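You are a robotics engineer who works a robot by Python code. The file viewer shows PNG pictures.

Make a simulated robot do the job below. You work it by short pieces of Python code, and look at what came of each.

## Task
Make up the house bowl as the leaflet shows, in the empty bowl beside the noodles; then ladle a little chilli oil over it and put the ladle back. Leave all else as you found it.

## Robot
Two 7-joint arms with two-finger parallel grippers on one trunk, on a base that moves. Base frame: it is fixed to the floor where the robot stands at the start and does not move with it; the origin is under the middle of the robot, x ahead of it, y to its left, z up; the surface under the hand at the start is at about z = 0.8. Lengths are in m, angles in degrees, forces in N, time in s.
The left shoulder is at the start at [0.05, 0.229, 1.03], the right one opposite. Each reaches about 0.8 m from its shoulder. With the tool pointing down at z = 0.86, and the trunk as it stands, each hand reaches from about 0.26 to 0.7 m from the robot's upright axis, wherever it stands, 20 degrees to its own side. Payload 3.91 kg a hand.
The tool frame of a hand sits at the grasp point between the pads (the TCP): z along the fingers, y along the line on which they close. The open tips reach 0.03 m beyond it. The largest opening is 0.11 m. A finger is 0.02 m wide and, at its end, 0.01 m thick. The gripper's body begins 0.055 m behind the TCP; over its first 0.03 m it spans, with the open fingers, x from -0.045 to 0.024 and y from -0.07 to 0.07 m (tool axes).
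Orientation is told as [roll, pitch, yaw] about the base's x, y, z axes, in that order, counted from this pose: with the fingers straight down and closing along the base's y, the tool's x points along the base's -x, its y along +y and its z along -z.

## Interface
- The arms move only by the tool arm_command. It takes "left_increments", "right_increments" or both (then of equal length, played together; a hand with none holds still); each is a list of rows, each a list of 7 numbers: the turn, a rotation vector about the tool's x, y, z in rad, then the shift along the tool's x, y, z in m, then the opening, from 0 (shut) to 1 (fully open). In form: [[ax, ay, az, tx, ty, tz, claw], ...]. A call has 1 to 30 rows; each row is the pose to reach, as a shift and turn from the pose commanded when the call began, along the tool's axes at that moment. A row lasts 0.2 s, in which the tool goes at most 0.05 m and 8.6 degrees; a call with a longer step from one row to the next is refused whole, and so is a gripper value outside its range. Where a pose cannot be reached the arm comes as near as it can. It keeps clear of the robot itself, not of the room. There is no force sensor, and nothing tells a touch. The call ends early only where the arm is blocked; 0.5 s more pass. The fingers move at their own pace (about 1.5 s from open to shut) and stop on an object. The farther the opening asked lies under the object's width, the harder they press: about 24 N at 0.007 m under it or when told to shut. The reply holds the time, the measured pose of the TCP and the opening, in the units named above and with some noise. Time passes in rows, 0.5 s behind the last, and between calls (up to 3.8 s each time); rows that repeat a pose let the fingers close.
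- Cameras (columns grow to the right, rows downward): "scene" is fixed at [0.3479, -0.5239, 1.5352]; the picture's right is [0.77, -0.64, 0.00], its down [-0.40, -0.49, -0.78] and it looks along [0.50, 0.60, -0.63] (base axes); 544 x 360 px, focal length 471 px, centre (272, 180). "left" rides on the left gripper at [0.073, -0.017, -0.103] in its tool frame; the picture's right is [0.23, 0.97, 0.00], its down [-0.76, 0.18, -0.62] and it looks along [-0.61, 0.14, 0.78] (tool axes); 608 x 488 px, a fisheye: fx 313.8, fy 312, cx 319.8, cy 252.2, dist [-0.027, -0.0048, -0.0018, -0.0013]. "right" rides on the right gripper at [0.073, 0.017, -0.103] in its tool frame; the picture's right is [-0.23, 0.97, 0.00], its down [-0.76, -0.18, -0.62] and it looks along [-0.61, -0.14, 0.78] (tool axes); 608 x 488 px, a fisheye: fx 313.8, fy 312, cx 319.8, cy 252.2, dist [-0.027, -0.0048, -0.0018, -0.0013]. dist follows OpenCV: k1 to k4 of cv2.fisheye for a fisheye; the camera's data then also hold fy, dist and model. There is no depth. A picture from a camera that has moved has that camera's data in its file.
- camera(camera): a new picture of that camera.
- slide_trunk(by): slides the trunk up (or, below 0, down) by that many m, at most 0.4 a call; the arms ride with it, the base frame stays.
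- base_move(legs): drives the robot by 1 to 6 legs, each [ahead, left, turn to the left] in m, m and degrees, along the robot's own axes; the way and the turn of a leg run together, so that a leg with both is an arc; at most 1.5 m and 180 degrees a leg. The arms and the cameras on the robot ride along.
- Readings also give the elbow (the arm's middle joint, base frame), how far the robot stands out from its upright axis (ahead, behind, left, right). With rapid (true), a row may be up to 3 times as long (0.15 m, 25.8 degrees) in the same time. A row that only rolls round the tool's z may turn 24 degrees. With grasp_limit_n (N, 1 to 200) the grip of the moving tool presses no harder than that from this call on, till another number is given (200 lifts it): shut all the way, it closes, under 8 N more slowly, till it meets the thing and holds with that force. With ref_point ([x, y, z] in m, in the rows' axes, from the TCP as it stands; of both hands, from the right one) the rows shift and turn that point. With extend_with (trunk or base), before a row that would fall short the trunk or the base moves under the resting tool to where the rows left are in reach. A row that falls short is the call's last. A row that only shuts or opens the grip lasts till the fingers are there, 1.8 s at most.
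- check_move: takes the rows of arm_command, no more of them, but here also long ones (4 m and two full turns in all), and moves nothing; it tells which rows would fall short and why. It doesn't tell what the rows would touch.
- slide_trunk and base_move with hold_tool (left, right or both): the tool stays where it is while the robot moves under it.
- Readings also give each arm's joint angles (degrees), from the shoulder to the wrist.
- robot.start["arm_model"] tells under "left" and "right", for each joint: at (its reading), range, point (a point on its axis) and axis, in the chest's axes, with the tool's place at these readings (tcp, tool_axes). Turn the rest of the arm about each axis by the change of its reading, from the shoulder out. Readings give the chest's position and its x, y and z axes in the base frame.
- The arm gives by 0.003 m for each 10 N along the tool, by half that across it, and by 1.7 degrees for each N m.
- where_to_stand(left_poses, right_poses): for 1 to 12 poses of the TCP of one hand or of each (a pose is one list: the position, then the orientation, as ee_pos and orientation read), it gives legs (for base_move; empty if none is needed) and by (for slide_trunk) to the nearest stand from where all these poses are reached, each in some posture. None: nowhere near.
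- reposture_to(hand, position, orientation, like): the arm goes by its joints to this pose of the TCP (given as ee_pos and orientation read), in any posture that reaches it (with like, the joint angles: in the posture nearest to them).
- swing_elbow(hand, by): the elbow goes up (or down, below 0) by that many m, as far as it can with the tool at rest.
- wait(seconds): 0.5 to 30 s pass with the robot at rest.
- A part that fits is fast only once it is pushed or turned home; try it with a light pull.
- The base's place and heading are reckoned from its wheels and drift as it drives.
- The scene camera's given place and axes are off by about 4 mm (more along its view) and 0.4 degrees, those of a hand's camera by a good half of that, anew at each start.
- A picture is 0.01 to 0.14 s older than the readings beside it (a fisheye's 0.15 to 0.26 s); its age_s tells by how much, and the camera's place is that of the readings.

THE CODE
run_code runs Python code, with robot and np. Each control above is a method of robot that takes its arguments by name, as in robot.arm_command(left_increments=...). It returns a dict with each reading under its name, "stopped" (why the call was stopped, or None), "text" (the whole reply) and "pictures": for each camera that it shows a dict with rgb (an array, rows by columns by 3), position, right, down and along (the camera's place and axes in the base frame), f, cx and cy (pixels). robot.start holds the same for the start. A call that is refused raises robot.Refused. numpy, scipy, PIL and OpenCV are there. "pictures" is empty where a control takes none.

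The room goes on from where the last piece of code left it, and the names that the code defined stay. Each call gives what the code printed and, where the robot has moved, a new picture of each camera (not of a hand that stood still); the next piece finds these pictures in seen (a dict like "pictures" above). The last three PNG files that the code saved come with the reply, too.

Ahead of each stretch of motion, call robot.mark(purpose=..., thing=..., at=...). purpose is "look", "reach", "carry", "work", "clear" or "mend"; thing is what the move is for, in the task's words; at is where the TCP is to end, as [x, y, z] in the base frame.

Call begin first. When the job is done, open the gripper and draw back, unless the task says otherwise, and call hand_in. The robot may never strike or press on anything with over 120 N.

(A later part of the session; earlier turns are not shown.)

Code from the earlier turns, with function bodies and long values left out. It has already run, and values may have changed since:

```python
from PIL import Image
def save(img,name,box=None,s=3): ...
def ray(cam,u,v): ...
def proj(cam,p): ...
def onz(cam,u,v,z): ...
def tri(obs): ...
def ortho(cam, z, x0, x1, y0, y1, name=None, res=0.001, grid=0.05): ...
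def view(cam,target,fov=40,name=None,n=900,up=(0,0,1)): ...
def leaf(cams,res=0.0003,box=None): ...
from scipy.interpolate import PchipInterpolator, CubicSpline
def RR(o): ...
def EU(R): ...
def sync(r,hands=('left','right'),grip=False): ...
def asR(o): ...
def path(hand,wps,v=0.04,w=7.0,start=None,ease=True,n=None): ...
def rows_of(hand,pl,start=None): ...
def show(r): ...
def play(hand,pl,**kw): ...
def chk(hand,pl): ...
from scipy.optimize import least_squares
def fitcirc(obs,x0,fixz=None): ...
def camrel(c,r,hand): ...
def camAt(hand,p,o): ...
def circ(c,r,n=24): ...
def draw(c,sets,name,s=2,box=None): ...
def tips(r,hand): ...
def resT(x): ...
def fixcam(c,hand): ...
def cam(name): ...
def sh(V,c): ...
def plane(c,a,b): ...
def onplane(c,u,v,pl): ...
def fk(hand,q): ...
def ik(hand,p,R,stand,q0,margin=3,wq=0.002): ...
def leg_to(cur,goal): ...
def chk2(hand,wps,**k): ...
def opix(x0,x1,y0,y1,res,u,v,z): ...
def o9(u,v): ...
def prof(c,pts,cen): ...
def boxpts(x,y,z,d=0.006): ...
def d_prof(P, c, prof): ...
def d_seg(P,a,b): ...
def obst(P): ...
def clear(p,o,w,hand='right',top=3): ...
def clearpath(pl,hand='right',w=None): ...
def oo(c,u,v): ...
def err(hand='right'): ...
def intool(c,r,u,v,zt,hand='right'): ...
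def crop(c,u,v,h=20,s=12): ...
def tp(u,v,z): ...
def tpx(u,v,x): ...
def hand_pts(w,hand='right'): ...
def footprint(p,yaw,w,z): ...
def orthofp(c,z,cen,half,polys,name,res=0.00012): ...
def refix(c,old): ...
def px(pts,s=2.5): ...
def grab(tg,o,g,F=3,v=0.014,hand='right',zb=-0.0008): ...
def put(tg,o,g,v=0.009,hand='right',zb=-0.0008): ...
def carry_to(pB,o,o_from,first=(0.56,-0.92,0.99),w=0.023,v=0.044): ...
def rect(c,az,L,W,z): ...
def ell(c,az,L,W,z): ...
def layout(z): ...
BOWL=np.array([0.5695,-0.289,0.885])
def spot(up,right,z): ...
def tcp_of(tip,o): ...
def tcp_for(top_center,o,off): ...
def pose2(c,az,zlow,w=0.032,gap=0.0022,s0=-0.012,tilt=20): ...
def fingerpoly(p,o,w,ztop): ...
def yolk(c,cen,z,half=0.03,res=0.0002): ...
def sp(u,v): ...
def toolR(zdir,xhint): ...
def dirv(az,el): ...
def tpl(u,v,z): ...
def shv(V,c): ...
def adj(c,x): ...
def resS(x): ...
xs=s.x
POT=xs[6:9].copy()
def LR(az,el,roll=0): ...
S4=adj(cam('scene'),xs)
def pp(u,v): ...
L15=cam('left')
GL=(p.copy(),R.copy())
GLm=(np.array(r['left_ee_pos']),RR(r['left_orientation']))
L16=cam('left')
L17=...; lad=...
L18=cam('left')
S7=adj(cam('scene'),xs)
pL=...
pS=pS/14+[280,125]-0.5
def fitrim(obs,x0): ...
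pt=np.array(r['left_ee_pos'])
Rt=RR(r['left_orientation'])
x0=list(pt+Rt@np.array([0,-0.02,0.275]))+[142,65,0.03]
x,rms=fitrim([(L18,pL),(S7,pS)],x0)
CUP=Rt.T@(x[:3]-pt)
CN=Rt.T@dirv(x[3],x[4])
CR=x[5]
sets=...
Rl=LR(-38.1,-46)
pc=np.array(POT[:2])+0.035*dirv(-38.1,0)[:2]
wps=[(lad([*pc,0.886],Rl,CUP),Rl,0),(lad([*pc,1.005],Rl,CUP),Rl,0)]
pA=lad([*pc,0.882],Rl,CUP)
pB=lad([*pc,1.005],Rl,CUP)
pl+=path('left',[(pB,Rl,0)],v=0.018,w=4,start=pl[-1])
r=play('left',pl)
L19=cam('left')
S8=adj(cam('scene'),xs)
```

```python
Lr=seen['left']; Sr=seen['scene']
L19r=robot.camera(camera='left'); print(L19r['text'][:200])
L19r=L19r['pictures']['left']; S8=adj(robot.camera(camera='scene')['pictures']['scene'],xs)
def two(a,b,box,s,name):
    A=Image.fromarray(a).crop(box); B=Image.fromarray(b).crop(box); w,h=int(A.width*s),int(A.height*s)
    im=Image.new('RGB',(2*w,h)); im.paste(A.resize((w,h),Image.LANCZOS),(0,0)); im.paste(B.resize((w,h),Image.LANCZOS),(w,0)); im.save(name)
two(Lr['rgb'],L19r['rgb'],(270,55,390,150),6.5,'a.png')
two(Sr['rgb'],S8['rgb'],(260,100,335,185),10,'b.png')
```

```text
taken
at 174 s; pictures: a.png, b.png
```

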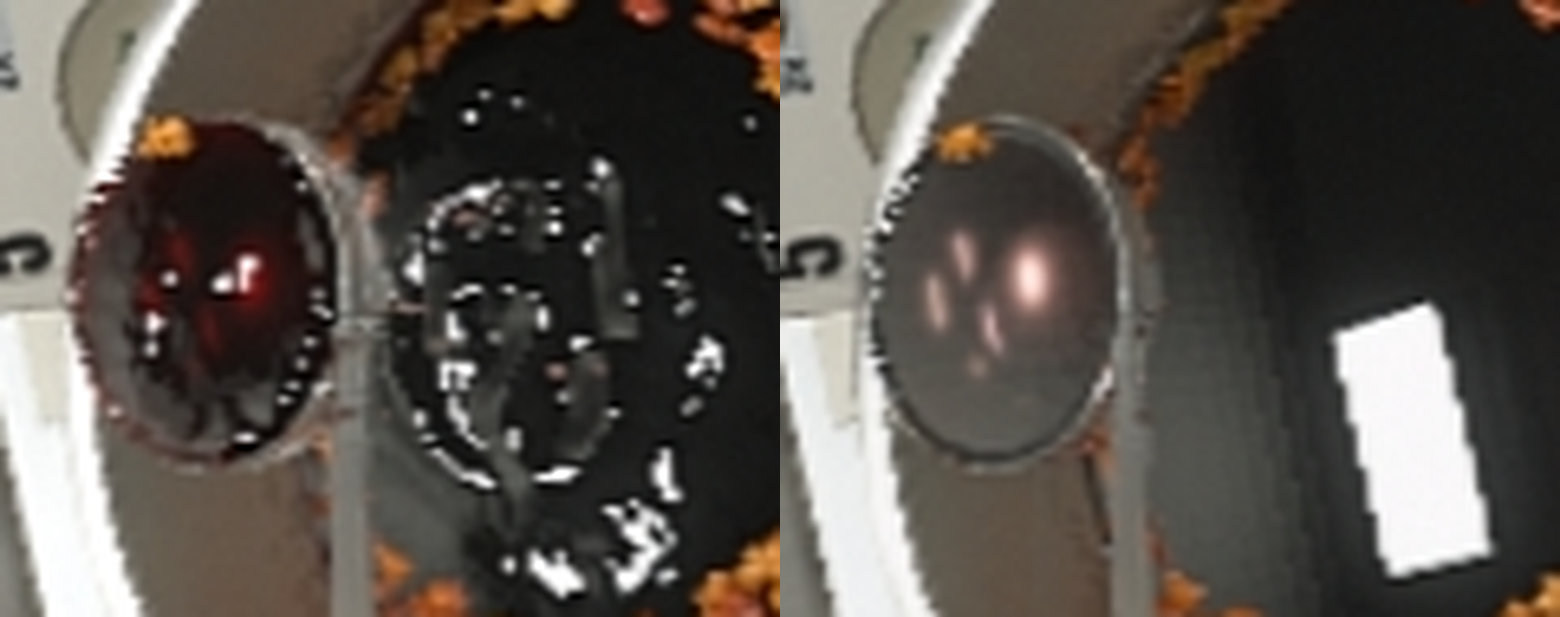

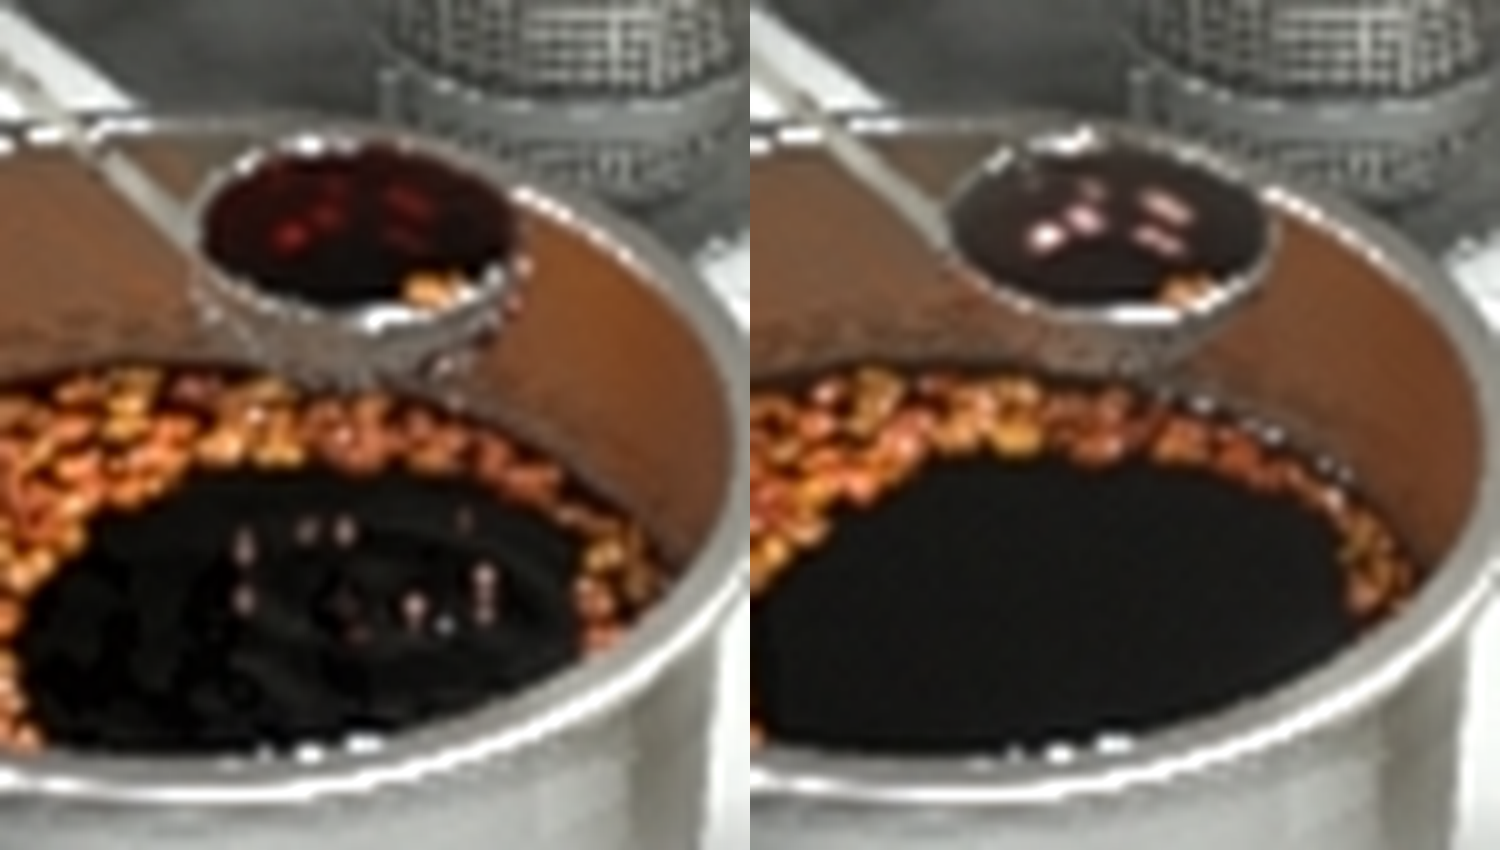

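```python
CUPR=float(CR)
CR={'left':{'right':np.array([0.23,0.97,0.]),'down':np.array([-0.76,0.18,-0.62]),'along':np.array([-0.61,0.14,0.78])},
    'right':{'right':np.array([-0.23,0.97,0.]),'down':np.array([-0.76,-0.18,-0.62]),'along':np.array([-0.61,-0.14,0.78])}}
c0=np.array([*pc,1.005])
wp1=[(lad(c0,LR(-38.1,-46,a),CUP),LR(-38.1,-46,a),0) for a in (20,41)]
print(np.degrees(np.arccos((LR(-38.1,-46,41)@CN)[2])), LR(-38.1,-46,41)@CN)
if chk2('left',wp1,w=6):
    robot.mark(purpose='work',thing='ladle: tip the excess chilli oil back into the pot',at=[float(v) for v in pB])
    pl=path('left',wp1,w=6)
    pl+=[pl[-1]]*5
    pl+=path('left',[wp1[0],(pB,Rl,0)],w=7.5,start=pl[-1])
    print(len(pl))
    r=play('left',pl)
    L20=cam('left'); S9=adj(cam('scene'),xs)
    save(L20['rgb'],'a.png',(270,55,390,150),7)
    save(S9['rgb'],'b.png',(210,100,350,240),7)
```

```text
27.7376649631732 [-0.37535274 -0.27519048  0.88508786]
   every row is in reach
20
left t 178.4 [0.7421, 0.2364, 1.1945] [-44.1, 0.1, 51.7] open 0.0027 err [ 0.      0.0002 -0.0002] 0.2 q [119.5, 43.1, -96.4, 73.2, -70.8, 65.3, -92.9] chest z 1.1101
at 178 s; pictures: scene, a.png, b.png
```

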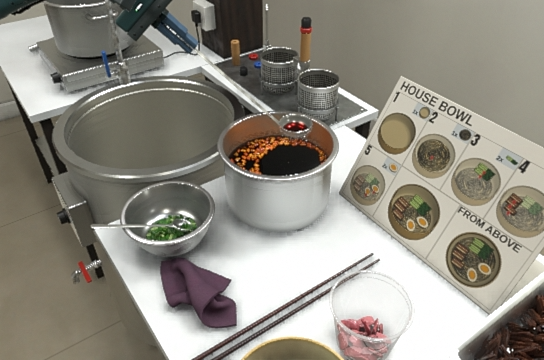

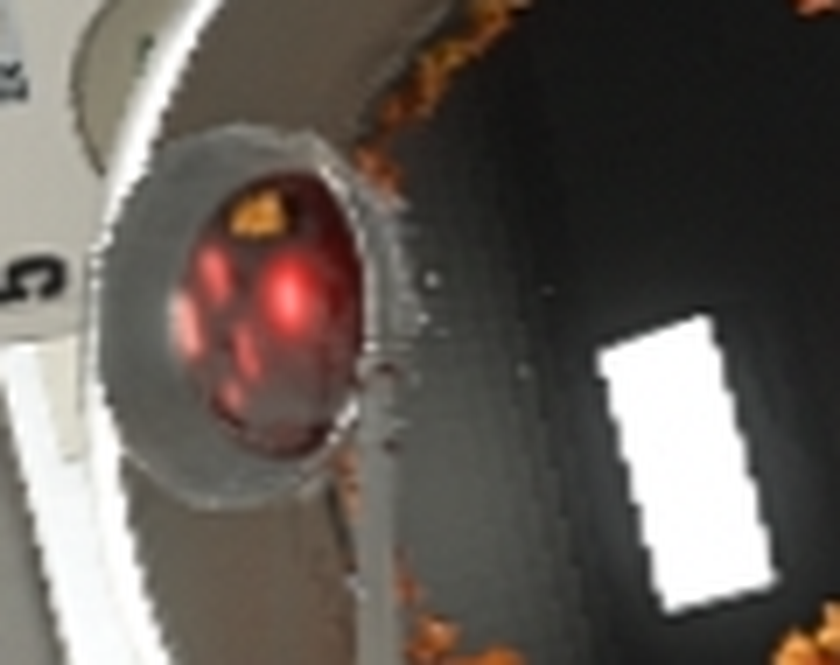

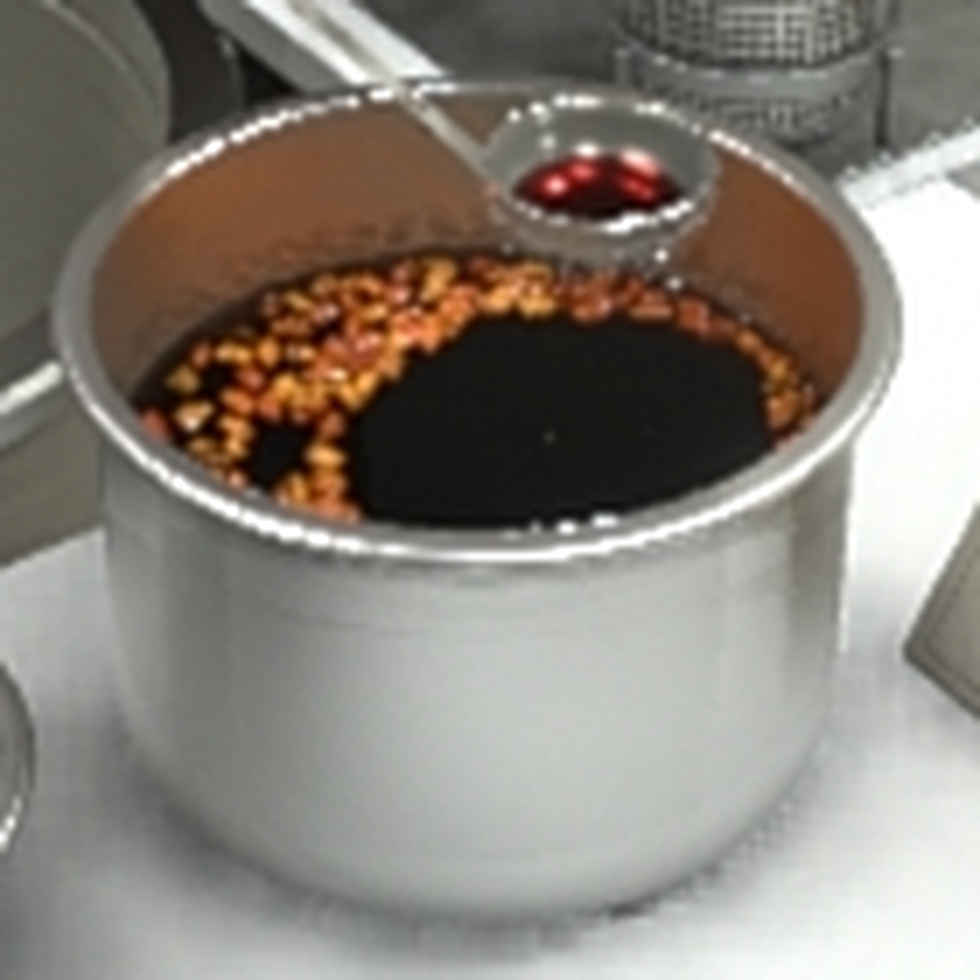

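```python
L21=cam('left'); S10=adj(cam('scene'),xs); C52=cam('right')
two(L20['rgb'],L21['rgb'],(270,55,370,140),7.5,'a.png')
def ring(c,rr,n=90): return np.array([[c[0]+rr*np.cos(a),c[1]+rr*np.sin(a),c[2]] for a in np.linspace(0,2*np.pi,n)])
print(BOWL)
draw(C52,[ring((0.5695,-0.289,0.885),0.092)],'b.png',3,(330,0,608,330))
draw(S10,[ring((0.5695,-0.289,0.885),0.092)],'c.png',5,(200,280,420,360))
```

```text
[ 0.5695 -0.289   0.885 ]
at 179 s; pictures: a.png, b.png, c.png
```

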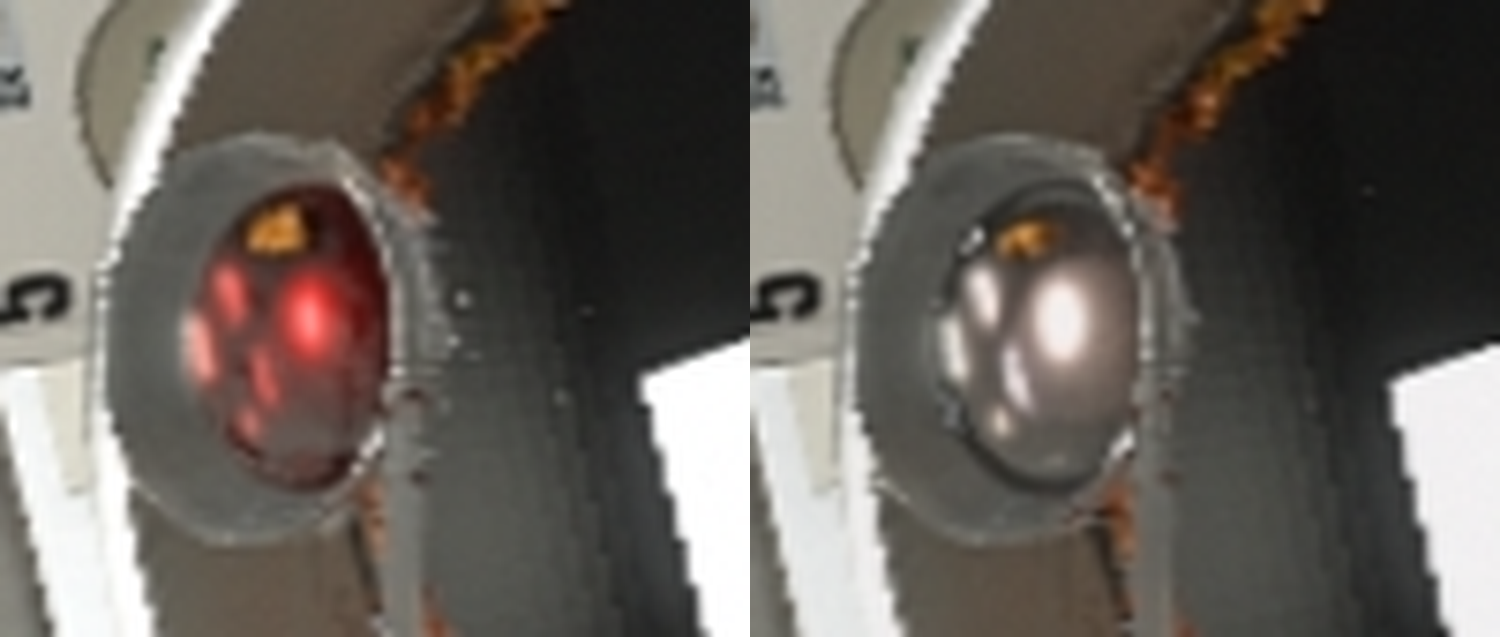

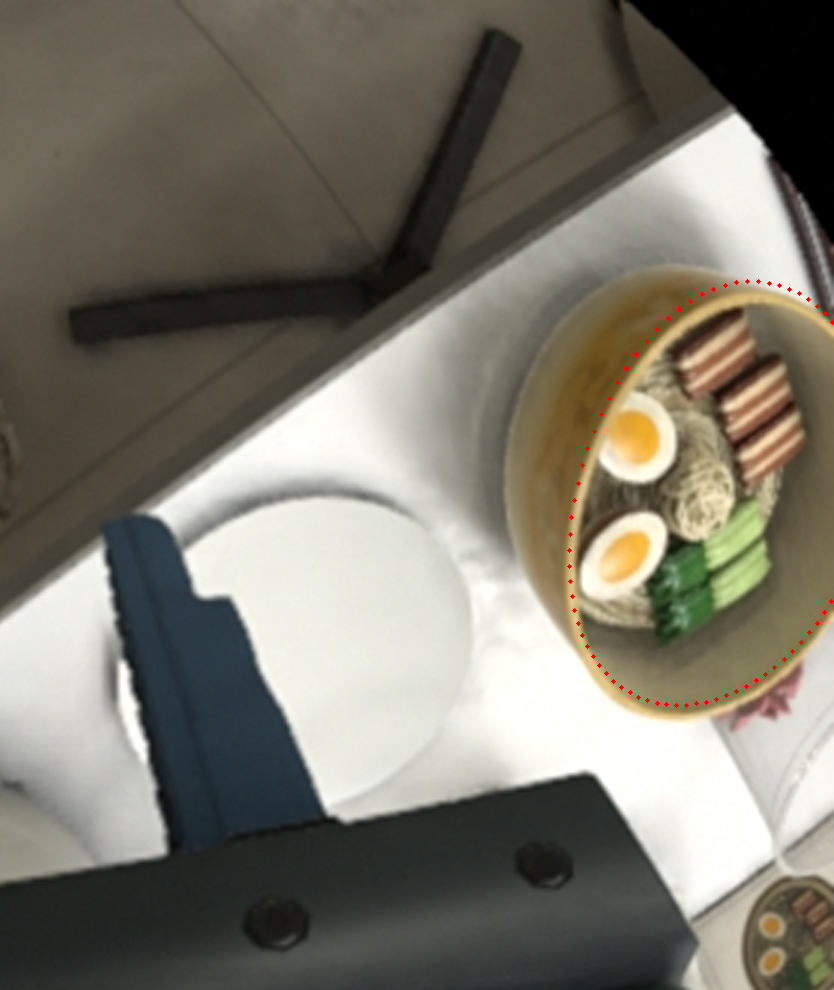

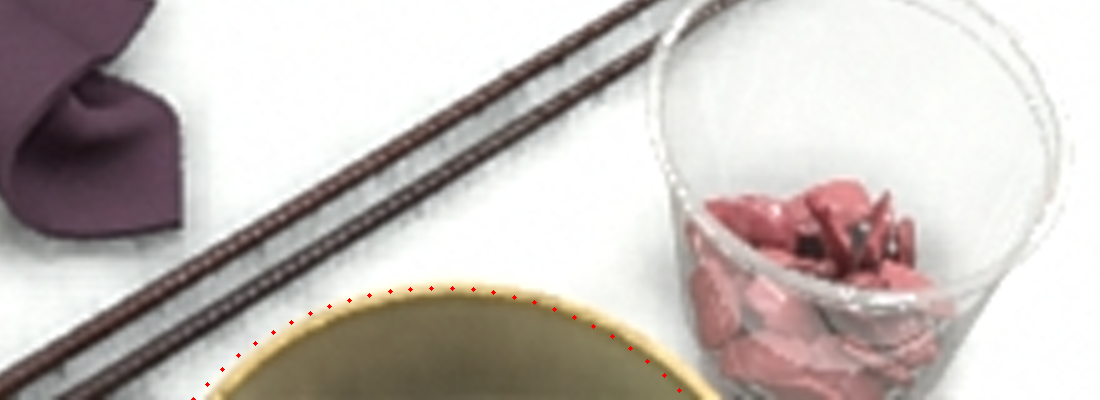

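```python
pts=np.array([(1055,178),(990,210),(950,280),(935,350),(960,440),(1010,483),(1050,493)],float); pts[:,0]-=750; pts=pts/7.5+[270,55]-0.5
cc=np.array(r['left_ee_pos'])+RR(r['left_orientation'])@CUP
for z in np.arange(0.984,0.998,0.002):
    q=onz(L21,pts[:,0],pts[:,1],z); d=np.hypot(q[:,0]-cc[0],q[:,1]-cc[1]); print(round(cc[2]-z,4),d.mean().round(4),d.std().round(4))
BW=np.array([0.575,-0.291,0.885])
AZ=-58
def lipoff(R_):
    n=R_@CN; dn=np.array([0,0,-1.])+n*n[2]; dn/=np.linalg.norm(dn); return R_@CUP+CUPR*dn
side=LR(AZ,-46)[:,0]
def pourpose(s):
    R_=LR(AZ,-46+8*s,40+62*s); lip=BW+side*(-0.018+0.022*s); lip[2]=0.897-0.004*s
    return lip-lipoff(R_),R_
p1,R1=pourpose(0); cB=p1+R1@CUP; print('cup at pour start',cB)
cEnd=cB+[0.004,0.004,0.018]
from scipy.interpolate import CubicSpline
def cuppath(cs,azs,N):
    cs=np.array(cs); t=np.r_[0,np.cumsum(np.linalg.norm(np.diff(cs,axis=0),axis=1))]; t/=t[-1]
    f=PchipInterpolator(t,cs); s=np.arange(1,N+1)/N; a=0.25; vm=1/(1-a)
    s=np.where(s<a,vm*s*s/(2*a),np.where(s>1-a,1-vm*(1-s)**2/(2*a),vm*(s-a/2)))
    out=[]
    for si in s:
        R_=LR(azs[0]+(azs[1]-azs[0])*si,-46); out.append((lad(f(si),R_,CUP),R_,0.))
    return out
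plC=cuppath([c0,(0.835,0.012,1.016),(0.70,-0.15,0.995),cEnd],(-38.1,AZ),22)
plP=path('left',[(p1,R1,0)],w=8,start=plC[-1],ease=False)+[(*pourpose(s),0.) for s in np.arange(1,12)/11]
print(len(plC),len(plP))
allp=plC[1::2]+plP
print(robot.check_move(left_increments=rows_of('left',allp))['text'])
for p_,R_,_ in plP: print(np.round(p_,3),np.round(p_+R_@CUP,3),round(np.degrees(np.arccos((R_@CN)[2])),1))
q=np.array(r['left_joint angles'])
print(robot.start['arm_model']['left'] if False else '')
for p_,R_,_ in allp[::3]+[allp[-1]]:
    o=ik('left',p_,R_,(0.1115,0.0565,-3.6,1.111),q); print(o)
```

```text
0.0212 0.0323 0.0025
0.0192 0.0309 0.002
0.0172 0.0296 0.0014
0.0152 0.0284 0.001
0.0132 0.0272 0.001
0.0112 0.0262 0.0016
0.0092 0.0252 0.0023
0.0072 0.0243 0.0032
cup at pour start [ 0.62020134 -0.27247498  0.9129727 ]
22 17
every row is in reach
[ 0.509 -0.084  1.118] [ 0.624 -0.27   0.929] 4.3
[ 0.511 -0.083  1.116] [ 0.623 -0.271  0.926] 8.9
[ 0.513 -0.083  1.113] [ 0.622 -0.272  0.923] 13.5
[ 0.515 -0.083  1.111] [ 0.622 -0.272  0.92 ] 18.0
[ 0.517 -0.083  1.108] [ 0.621 -0.272  0.917] 22.6
[ 0.519 -0.082  1.106] [ 0.62  -0.272  0.913] 27.1
[ 0.518 -0.083  1.106] [ 0.618 -0.276  0.915] 31.0
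[ 0.516 -0.084  1.106] [ 0.615 -0.278  0.916] 35.0
[ 0.514 -0.085  1.107] [ 0.612 -0.281  0.918] 39.1
[ 0.511 -0.086  1.107] [ 0.609 -0.283  0.92 ] 43.1
[ 0.508 -0.087  1.107] [ 0.606 -0.286  0.921] 47.1
[ 0.505 -0.088  1.107] [ 0.602 -0.288  0.922] 51.0
[ 0.502 -0.088  1.107] [ 0.599 -0.29   0.923] 55.0
[ 0.498 -0.089  1.107] [ 0.595 -0.291  0.924] 58.9
[ 0.494 -0.09   1.107] [ 0.591 -0.293  0.925] 62.8
[ 0.49  -0.091  1.107] [ 0.587 -0.294  0.926] 66.6
[ 0.485 -0.092  1.106] [ 0.583 -0.296  0.926] 70.3

(array([119.94477135,  43.17850666, -96.48540636,  74.83541426,
       -71.08262586,  65.18047294, -91.56333746]), np.float64(3.4621031294213515e-07), np.float64(0.0001277358277987894), array([[0.17173666, 0.21763567, 1.111     ],
       [0.17578037, 0.28190859, 1.111     ],
       [0.23845703, 0.34171662, 1.14488961],
       [0.39655167, 0.46603457, 1.22867613],
       [0.47880012, 0.42786386, 1.26593642],
       [0.63263575, 0.31171983, 1.33297897],
       [0.6625401 , 0.28794082, 1.29341524]]))
(array([124.68605414,  41.56632191, -95.591807  ,  92.09620631,
       -72.5374655 ,  63.24494948, -76.71211661]), np.float64(3.3018237436742883e-06), np.float64(0.001337066279384857), array([[0.17173666, 0.21763567, 1.111     ],
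       [0.17578037, 0.28190859, 1.111     ],
       [0.23678605, 0.33988341, 1.15063708],
       [0.39002874, 0.45958623, 1.24890692],
       [0.45403928, 0.39441584, 1.28448232],
       [0.56133362, 0.23048799, 1.34162359],
       [0.58864095, 0.20375902, 1.30206512]]))
(array([127.34160476,  31.23154838, -94.35768373, 104.9494609 ,
       -76.75630657,  57.40351859, -58.36746549]), np.float64(5.933188625024278e-06), np.float64(0.002825890736200112), array([[0.17173666, 0.21763567, 1.111     ],
       [0.17578037, 0.28190859, 1.111     ],
       [0.24192981, 0.32604101, 1.15927475],
       [0.40423466, 0.41149553, 1.27684902],
       [0.43979745, 0.32281918, 1.29880199],
       [0.48166801, 0.12436327, 1.32142168],
       [0.50539075, 0.09439967, 1.28186901]]))
(array([122.02387302,  16.63368274, -93.45631017, 107.69728705,
       -89.30325157,  52.49631869, -43.46684072]), np.float64(8.581518404069317e-06), np.float64(0.004596398888795177), array([[0.17173666, 0.21763567, 1.111     ],
       [0.17578037, 0.28190859, 1.111     ],
       [0.25287191, 0.30370067, 1.15828498],
       [0.43693684, 0.33522285, 1.27051468],
       [0.4493915 , 0.23809651, 1.2751511 ],
       [0.4394129 , 0.03461236, 1.26314412],
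       [0.45993035, 0.0023651 , 1.2235948 ]]))
(array([120.34791979,  15.51279541, -93.63815823, 107.45163364,
       -91.4543419 ,  52.1293054 , -56.04535509]), np.float64(7.517776548622224e-06), np.float64(0.003996080636442569), array([[ 0.17173666,  0.21763567,  1.111     ],
       [ 0.17578037,  0.28190859,  1.111     ],
       [ 0.25454332,  0.30184311,  1.15630874],
       [ 0.44226441,  0.32894455,  1.26352514],
       [ 0.45371747,  0.23163324,  1.2666034 ],
       [ 0.44102636,  0.02844227,  1.25239397],
       [ 0.46129666, -0.00396139,  1.21284504]]))
(array([119.37179354,  15.70019666, -94.36116614, 107.22613842,
       -92.40156873,  51.46088203, -76.45700632]), np.float64(5.653228767743138e-06), np.float64(0.0029168207301845327), array([[ 0.17173666,  0.21763567,  1.111     ],
       [ 0.17578037,  0.28190859,  1.111     ],
       [ 0.25524979,  0.30209233,  1.15494426],
       [ 0.44481918,  0.32979707,  1.25869851],
       [ 0.45752173,  0.23261353,  1.26073441],
       [ 0.44704209,  0.02940339,  1.24507057],
       [ 0.46731331, -0.00300007,  1.20552196]]))
(array([119.03959989,  15.94967115, -94.65551927, 108.42179579,
       -95.03771899,  50.28739429, -92.2441647 ]), np.float64(4.4807420626842074e-06), np.float64(0.0022987337890368535), array([[ 0.17173666,  0.21763567,  1.111     ],
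       [ 0.17578037,  0.28190859,  1.111     ],
       [ 0.255431  ,  0.30247145,  1.15443749],
       [ 0.44555212,  0.33108368,  1.25692823],
       [ 0.45708251,  0.23373552,  1.25765337],
       [ 0.44399745,  0.03087971,  1.239547  ],
       [ 0.46479424, -0.00236549,  1.20098212]]))
(array([ 119.49014818,   16.11318627,  -94.98307583,  110.6971746 ,
        -98.7362826 ,   48.83742249, -104.9431709 ]), np.float64(3.786161095079459e-06), np.float64(0.00201787328197208), array([[ 0.17173666,  0.21763567,  1.111     ],
       [ 0.17578037,  0.28190859,  1.111     ],
       [ 0.25504012,  0.30275174,  1.15501505],
       [ 0.44434234,  0.33203681,  1.25882306],
       [ 0.4529688 ,  0.23439506,  1.25747691],
       [ 0.43394273,  0.03245969,  1.23490134],
       [ 0.45550185, -0.00200814,  1.1978585 ]]))
(array([ 120.56808142,   16.06217165,  -95.7368837 ,  113.35828246,
       -102.82087758,   47.30479351, -116.57019855]), np.float64(3.3137228097619427e-06), np.float64(0.0019244636493794026), array([[ 0.17173666,  0.21763567,  1.111     ],
       [ 0.17578037,  0.28190859,  1.111     ],
       [ 0.25421468,  0.30272392,  1.15648242],
       [ 0.44168241,  0.33195741,  1.26358192],
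       [ 0.44691807,  0.23416741,  1.25912728],
       [ 0.4211756 ,  0.03386991,  1.22966926],
       [ 0.44346529, -0.00177092,  1.19420236]]))
(array([ 122.26441048,   15.75641735,  -96.95723008,  116.39662286,
       -107.52564979,   45.76471177, -126.95011056]), np.float64(3.129537122478508e-06), np.float64(0.002012645959081584), array([[ 0.17173666,  0.21763567,  1.111     ],
       [ 0.17578037,  0.28190859,  1.111     ],
       [ 0.25292197,  0.30232683,  1.15881358],
       [ 0.43747148,  0.33064495,  1.27110166],
       [ 0.43896661,  0.23302041,  1.26230662],
       [ 0.4060452 ,  0.03543518,  1.22324511],
       [ 0.42903242, -0.00132731,  1.18940569]]))
(array([ 122.26441048,   15.75641735,  -96.95723008,  116.39662286,
       -107.52564979,   45.76471177, -126.95011056]), np.float64(3.129537122478508e-06), np.float64(0.002012645959081584), array([[ 0.17173666,  0.21763567,  1.111     ],
       [ 0.17578037,  0.28190859,  1.111     ],
       [ 0.25292197,  0.30232683,  1.15881358],
       [ 0.43747148,  0.33064495,  1.27110166],
       [ 0.43896661,  0.23302041,  1.26230662],
       [ 0.4060452 ,  0.03543518,  1.22324511],
       [ 0.42903242, -0.00132731,  1.18940569]]))
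at 179 s; pictures: scene
```

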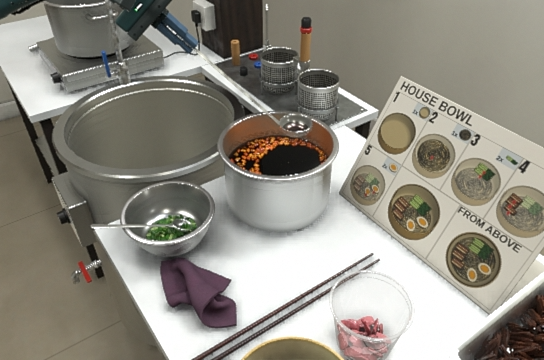

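```python
robot.mark(purpose='carry',thing='ladle of chilli oil to the house bowl',at=[float(v) for v in plC[-1][0]])
r=play('left',plC)
L22=cam('left'); C53=cam('right'); S11=adj(cam('scene'),xs)
cc=np.array(r['left_ee_pos'])+RR(r['left_orientation'])@CUP
draw(L22,[ring(BW,0.092),ring(cc,CUPR,30)],'a.png',4,(230,0,460,220))
draw(C53,[ring(BW,0.092),ring(cc,CUPR,30)],'b.png',4,(450,50,608,300))
```

```text
left t 183.8 [0.5071, -0.0835, 1.1205] [-44.1, 0.4, 32.2] open 0.0027 err [ 0.0001  0.0006 -0.0001] 0.5 q [125.8, 15.0, -98.2, 107.7, -87.4, 47.4, -42.1] chest z 1.1138
at 184 s; pictures: scene, left, a.png, b.png
```

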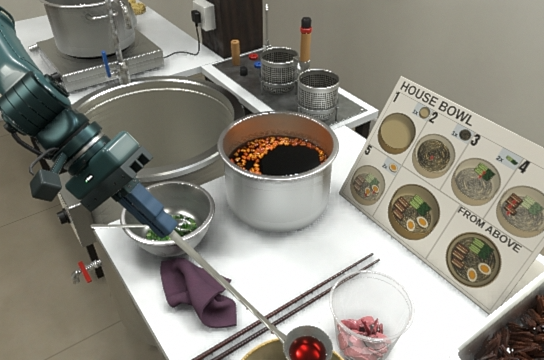

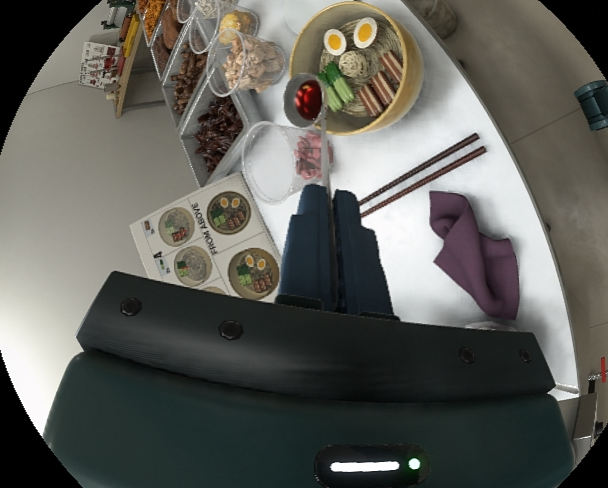

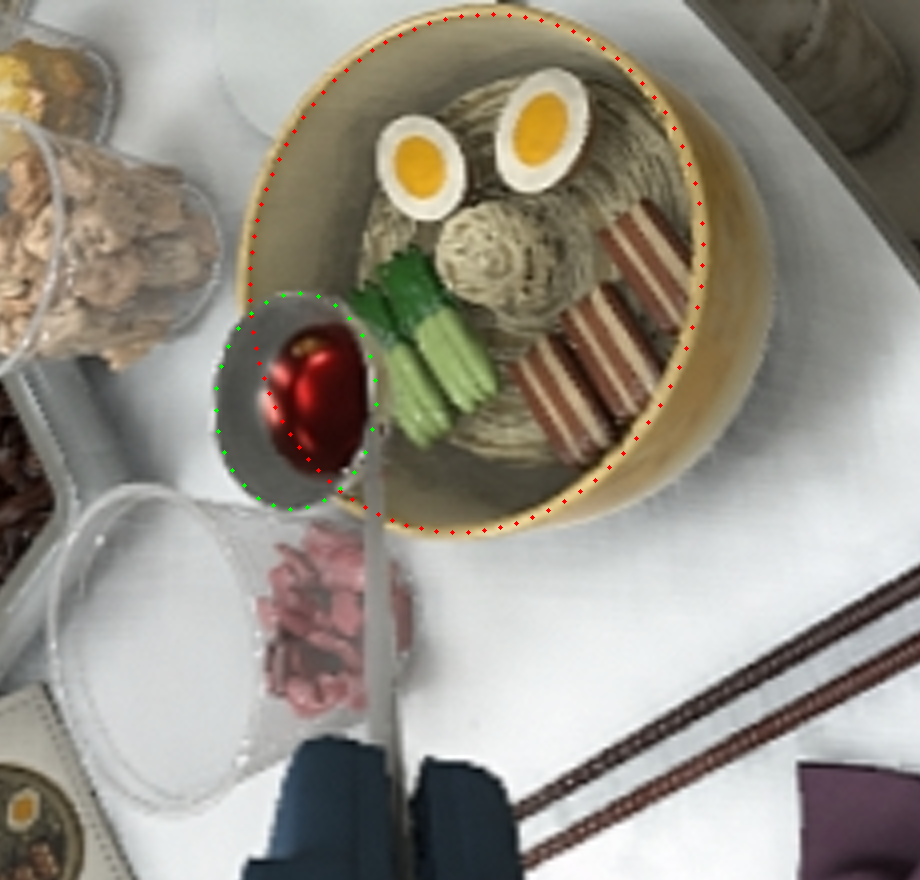

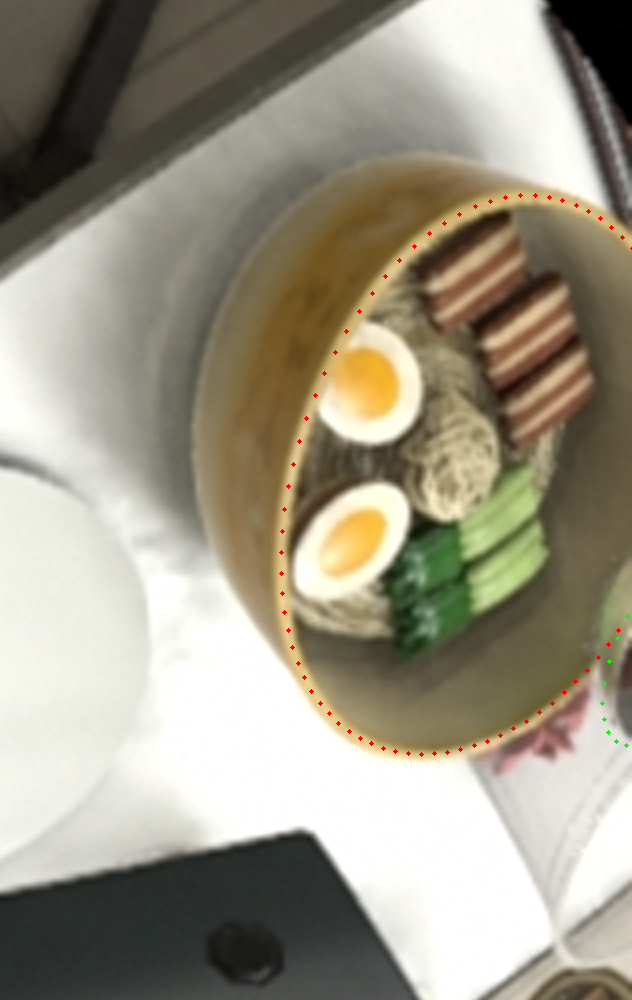

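```python
L23=cam('left')
robot.mark(purpose='work',thing='pour the chilli oil over the house bowl',at=[float(v) for v in plP[-1][0]])
pl=plP+[plP[-1]]*4
r=play('left',pl)
L24=cam('left'); C54=cam('right')
two(L23['rgb'],L24['rgb'],(230,0,440,210),3.7,'a.png')
save(C54['rgb'],'b.png',(470,70,608,270),5)
```

```text
left t 188.4 [0.4847, -0.0908, 1.1073] [14.5, -50.4, -76.9] open 0.0027 err [-0.0007  0.0008  0.001 ] 0.3 q [128.6, 14.7, -102.8, 116.5, -105.9, 39.4, -123.9] chest z 1.1137
at 188 s; pictures: scene, left, a.png, b.png
```

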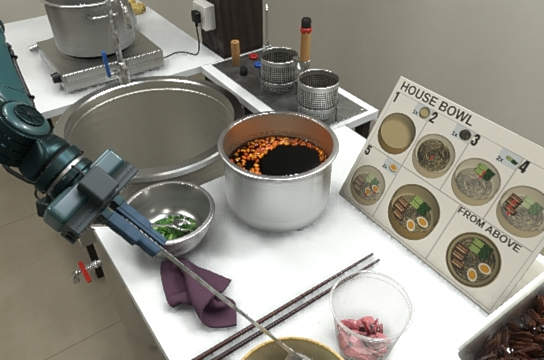

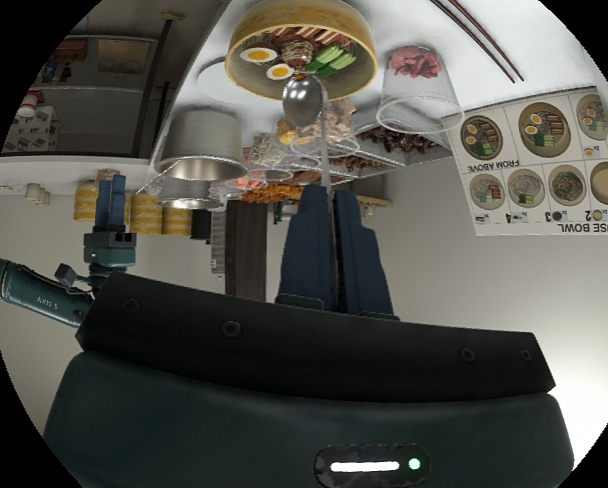

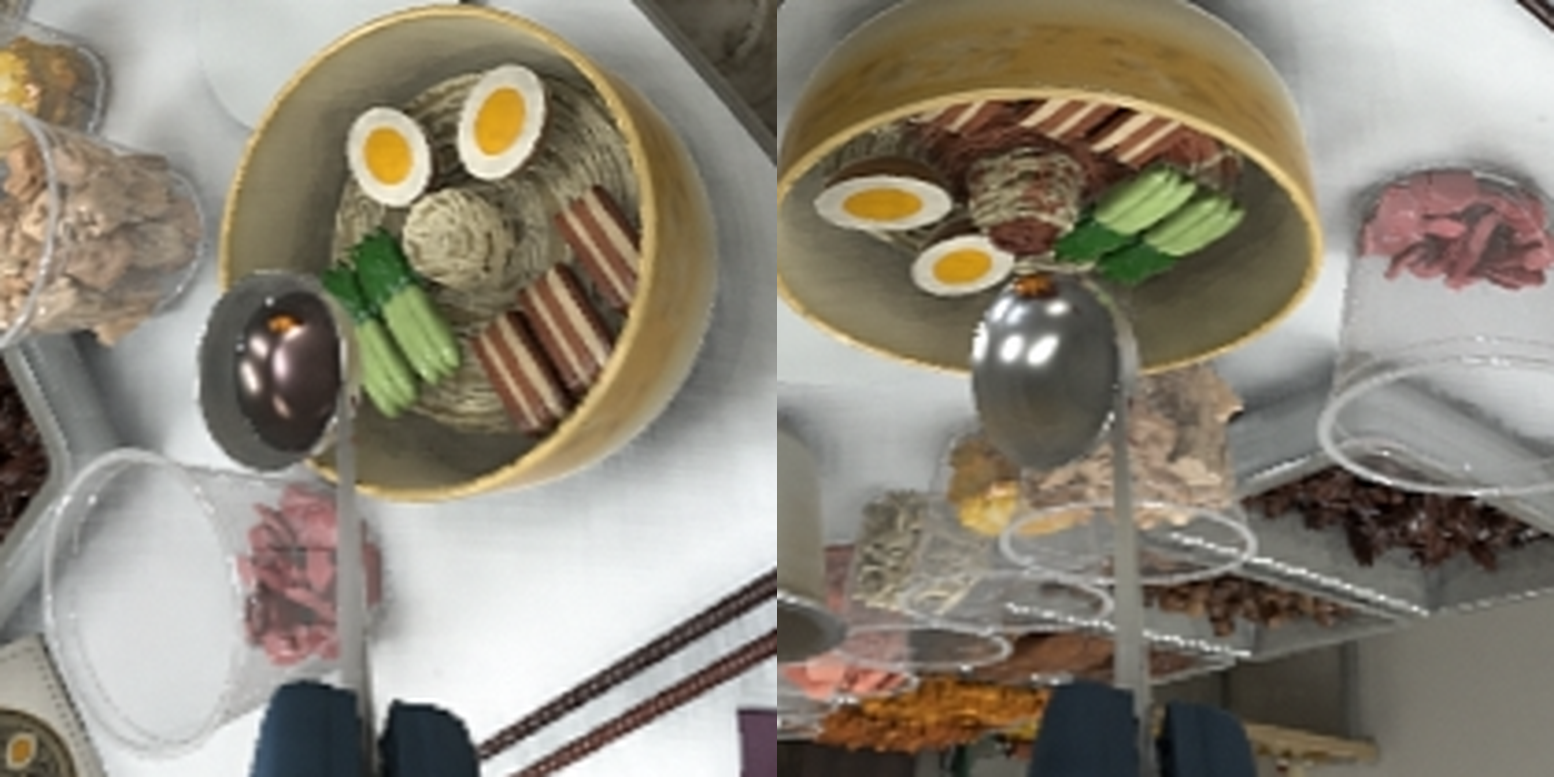

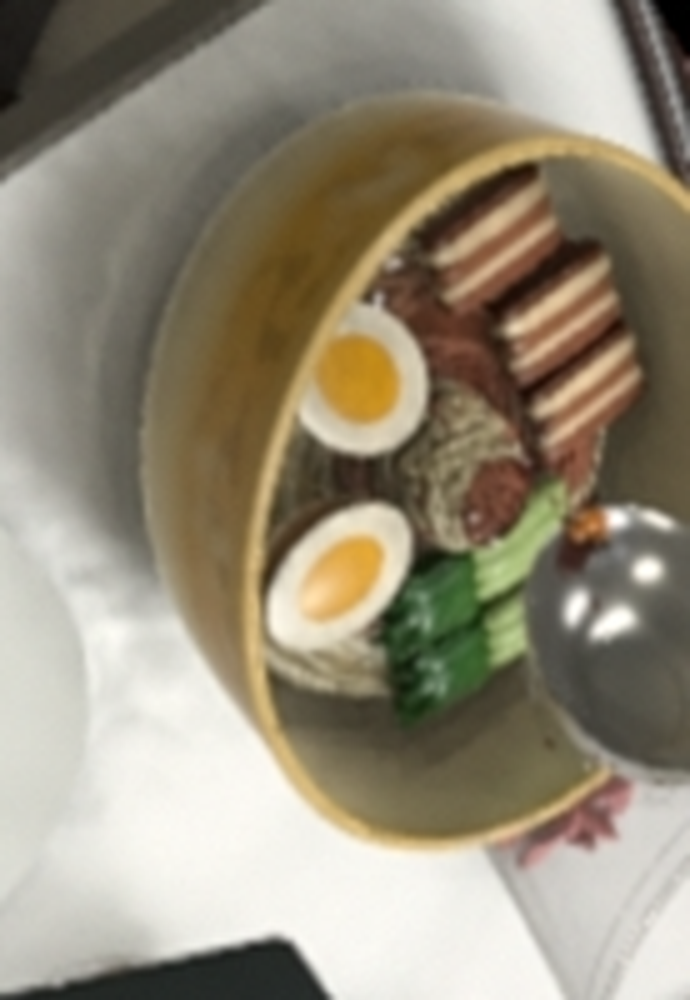

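```python
L25=cam('left'); C55=cam('right')
save(L25['rgb'],'a.png',(215,0,400,140),7)
save(C55['rgb'],'b.png',(470,70,608,270),5)
print(GL,GLm)
pG,RG=GL[0],GL[1]
cG=pG+RG@CUP; print('cup at original',cG, np.hypot(*(cG[:2]-np.array(POT[:2]))))
def cw(c,R_,v=None): 
    w=(lad(c,R_,CUP),R_,0)
    return w if v is None else w+(v,)
wpsB=[cw((0.597,-0.283,0.948),LR(-58,-43,58)),
      cw((0.70,-0.15,1.0),LR(-52,-45.5,14),0.046),
      cw((0.835,0.012,1.014),LR(-43,-45.5,0),0.046),
      cw((cG[0]-0.012,cG[1]+0.001,0.985),RG,0.04),
      cw((cG[0],cG[1],0.91),RG,0.03),
      (pG+[0,0,0.0015],RG,0,0.022)]
plB=path('left',wpsB,v=0.04,w=8.2)
print(len(plB))
for p_,R_,_ in plB:
    c=p_+R_@CUP
    # clearance of cup (sphere) and handle to the pot's rim torus
    def rimd(P): return np.hypot(np.hypot(P[...,0]-POT[0],P[...,1]-POT[1])-0.125,P[...,2]-0.953)
    H=p_+np.outer(np.linspace(0,0.264,60),R_[:,2])
    print(np.round(p_,3),np.round(c,3),round(np.degrees(np.arccos((R_@CN)[2]))),'cup-rim',round(rimd(c+0.006*(R_@CN))-0.036-0.007,3),'handle-rim',round(rimd(H).min()-0.007,3))
chk2('left',wpsB,v=0.04,w=8.2)
```

```text
(array([0.75304463, 0.23125715, 1.01555449]), array([[-6.17035875e-01, -5.61281758e-01,  5.51570047e-01],
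       [-7.86935022e-01,  4.40101115e-01, -4.32486161e-01],
       [-5.55111512e-17, -7.00909264e-01, -7.13250449e-01]])) (array([0.754 , 0.2312, 1.0148]), array([[-0.61977054, -0.5610598 ,  0.5487225 ],
       [-0.78476561,  0.43841362, -0.4381055 ],
       [ 0.00523596, -0.70214343, -0.71201629]]))
cup at original [0.92727706 0.0967913  0.82781084] 0.0484050958100066
27
[ 0.485 -0.092  1.107] [ 0.583 -0.295  0.927] 69 cup-rim 0.353 handle-rim 0.337
[ 0.486 -0.091  1.111] [ 0.585 -0.294  0.929] 64 cup-rim 0.351 handle-rim 0.336
[ 0.488 -0.09   1.115] [ 0.587 -0.292  0.933] 59 cup-rim 0.349 handle-rim 0.334
[ 0.49  -0.089  1.119] [ 0.589 -0.29   0.936] 54 cup-rim 0.345 handle-rim 0.332
[ 0.492 -0.088  1.125] [ 0.592 -0.287  0.941] 49 cup-rim 0.342 handle-rim 0.33
[ 0.496 -0.086  1.13 ] [ 0.595 -0.285  0.945] 43 cup-rim 0.337 handle-rim 0.327
[ 0.499 -0.083  1.137] [ 0.602 -0.28   0.952] 38 cup-rim 0.33 handle-rim 0.323
[ 0.506 -0.074  1.145] [ 0.614 -0.269  0.961] 33 cup-rim 0.314 handle-rim 0.311
[ 0.515 -0.059  1.155] [ 0.629 -0.251  0.971] 28 cup-rim 0.291 handle-rim 0.294
[ 0.526 -0.04   1.165] [ 0.646 -0.229  0.981] 24 cup-rim 0.264 handle-rim 0.272
[ 0.54  -0.018  1.175] [ 0.664 -0.203  0.99 ] 19 cup-rim 0.233 handle-rim 0.246
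[0.555 0.005 1.183] [ 0.683 -0.175  0.996] 14 cup-rim 0.2 handle-rim 0.218
[0.571 0.029 1.189] [ 0.704 -0.146  1.001] 9 cup-rim 0.167 handle-rim 0.188
[0.592 0.06  1.193] [ 0.734 -0.11   1.006] 7 cup-rim 0.124 handle-rim 0.147
[0.62  0.096 1.198] [ 0.769 -0.067  1.011] 4 cup-rim 0.076 handle-rim 0.101
[0.65  0.133 1.201] [ 0.806 -0.022  1.014] 2 cup-rim 0.036 handle-rim 0.064
[0.677 0.165 1.202] [0.84  0.017 1.014] 1 cup-rim 0.024 handle-rim 0.055
[0.706 0.199 1.195] [0.874 0.056 1.007] 1 cup-rim 0.039 handle-rim 0.076
[0.732 0.226 1.182] [0.904 0.089 0.994] 1 cup-rim 0.055 handle-rim 0.107
[0.744 0.232 1.165] [0.918 0.098 0.978] 1 cup-rim 0.047 handle-rim 0.103
[0.75  0.232 1.137] [0.924 0.097 0.949] 1 cup-rim 0.037 handle-rim 0.087
[0.753 0.231 1.106] [0.927 0.097 0.918] 1 cup-rim 0.039 handle-rim 0.067
[0.753 0.231 1.082] [0.927 0.097 0.894] 1 cup-rim 0.05 handle-rim 0.05
[0.753 0.231 1.06 ] [0.927 0.097 0.872] 1 cup-rim 0.064 handle-rim 0.034
[0.753 0.231 1.039] [0.927 0.097 0.852] 1 cup-rim 0.079 handle-rim 0.02
[0.753 0.231 1.023] [0.927 0.097 0.835] 1 cup-rim 0.093 handle-rim 0.009
[0.753 0.231 1.017] [0.927 0.097 0.829] 1 cup-rim 0.097 handle-rim 0.005
   every row is in reach
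at 193 s; pictures: scene, a.png, b.png
```

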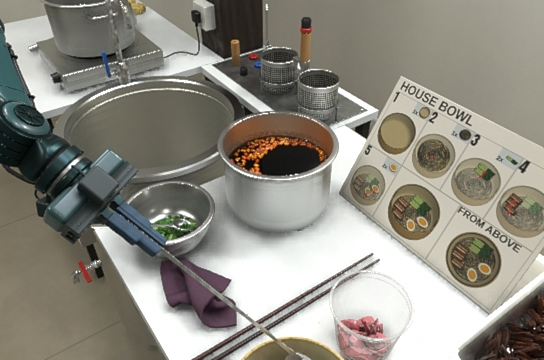

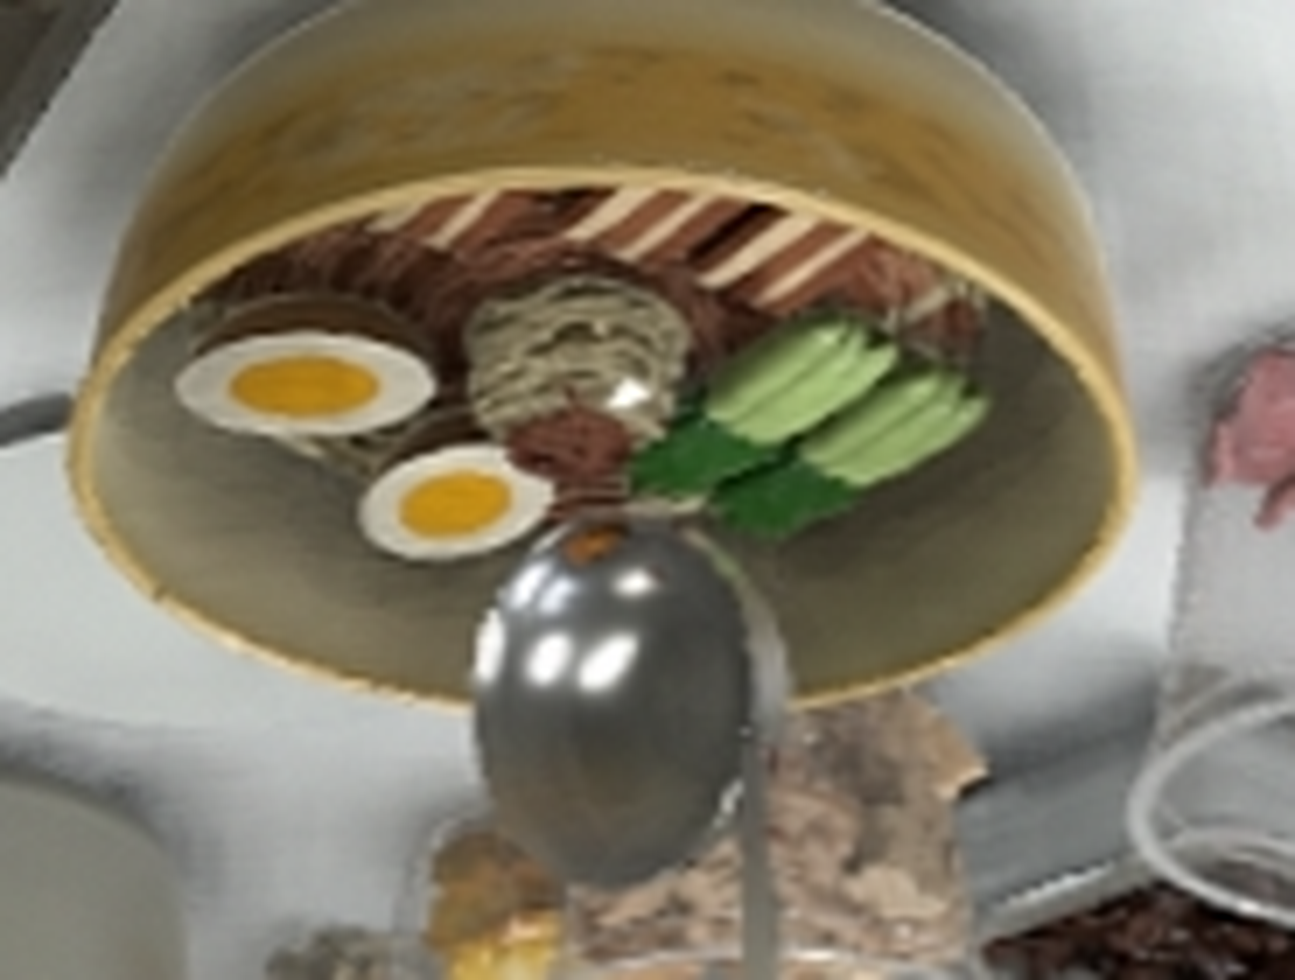

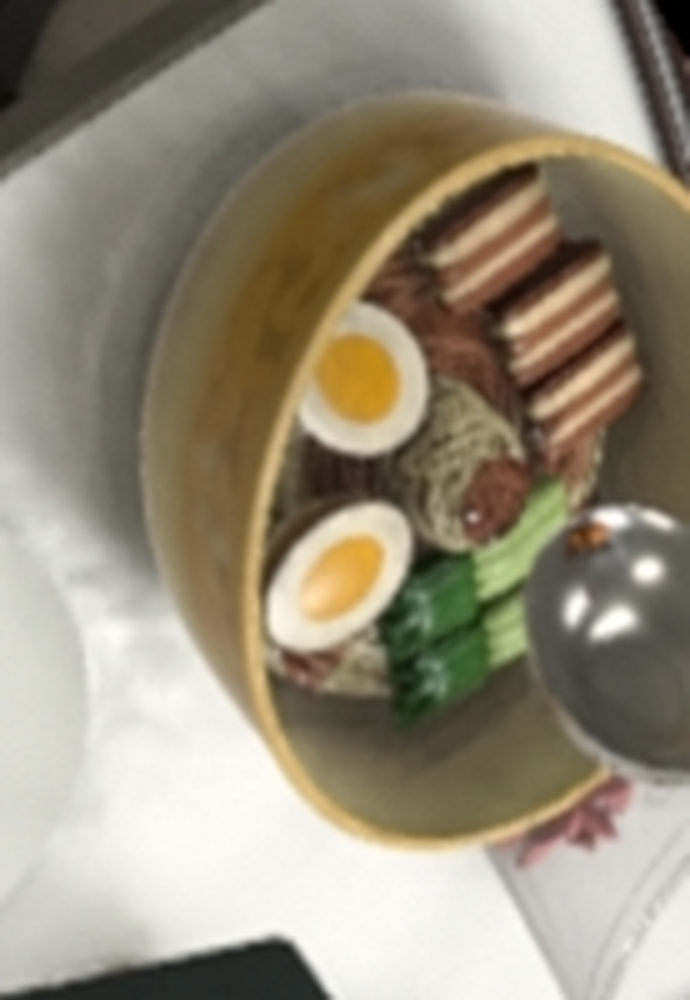

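```python
robot.mark(purpose='carry',thing='ladle back into the chilli oil pot',at=[float(v) for v in plB[-1][0]])
r=play('left',plB)
L26=cam('left'); S12=adj(cam('scene'),xs); C56=cam('right')
two(S4['rgb'],S12['rgb'],(140,60,350,240),3.6,'a.png')
two(L15['rgb'],L26['rgb'],(200,0,520,300),2.4,'b.png')
```

```text
left t 199.7 [0.7527, 0.2312, 1.0195] [-44.7, 0.0, 52.0] open 0.0027 err [-0.0003 -0.0001  0.0024] 0.2 q [106.2, 48.3, -106.2, 85.7, -80.2, 42.3, -88.2] chest z 1.1111
at 200 s; pictures: scene, left, a.png, b.png
```

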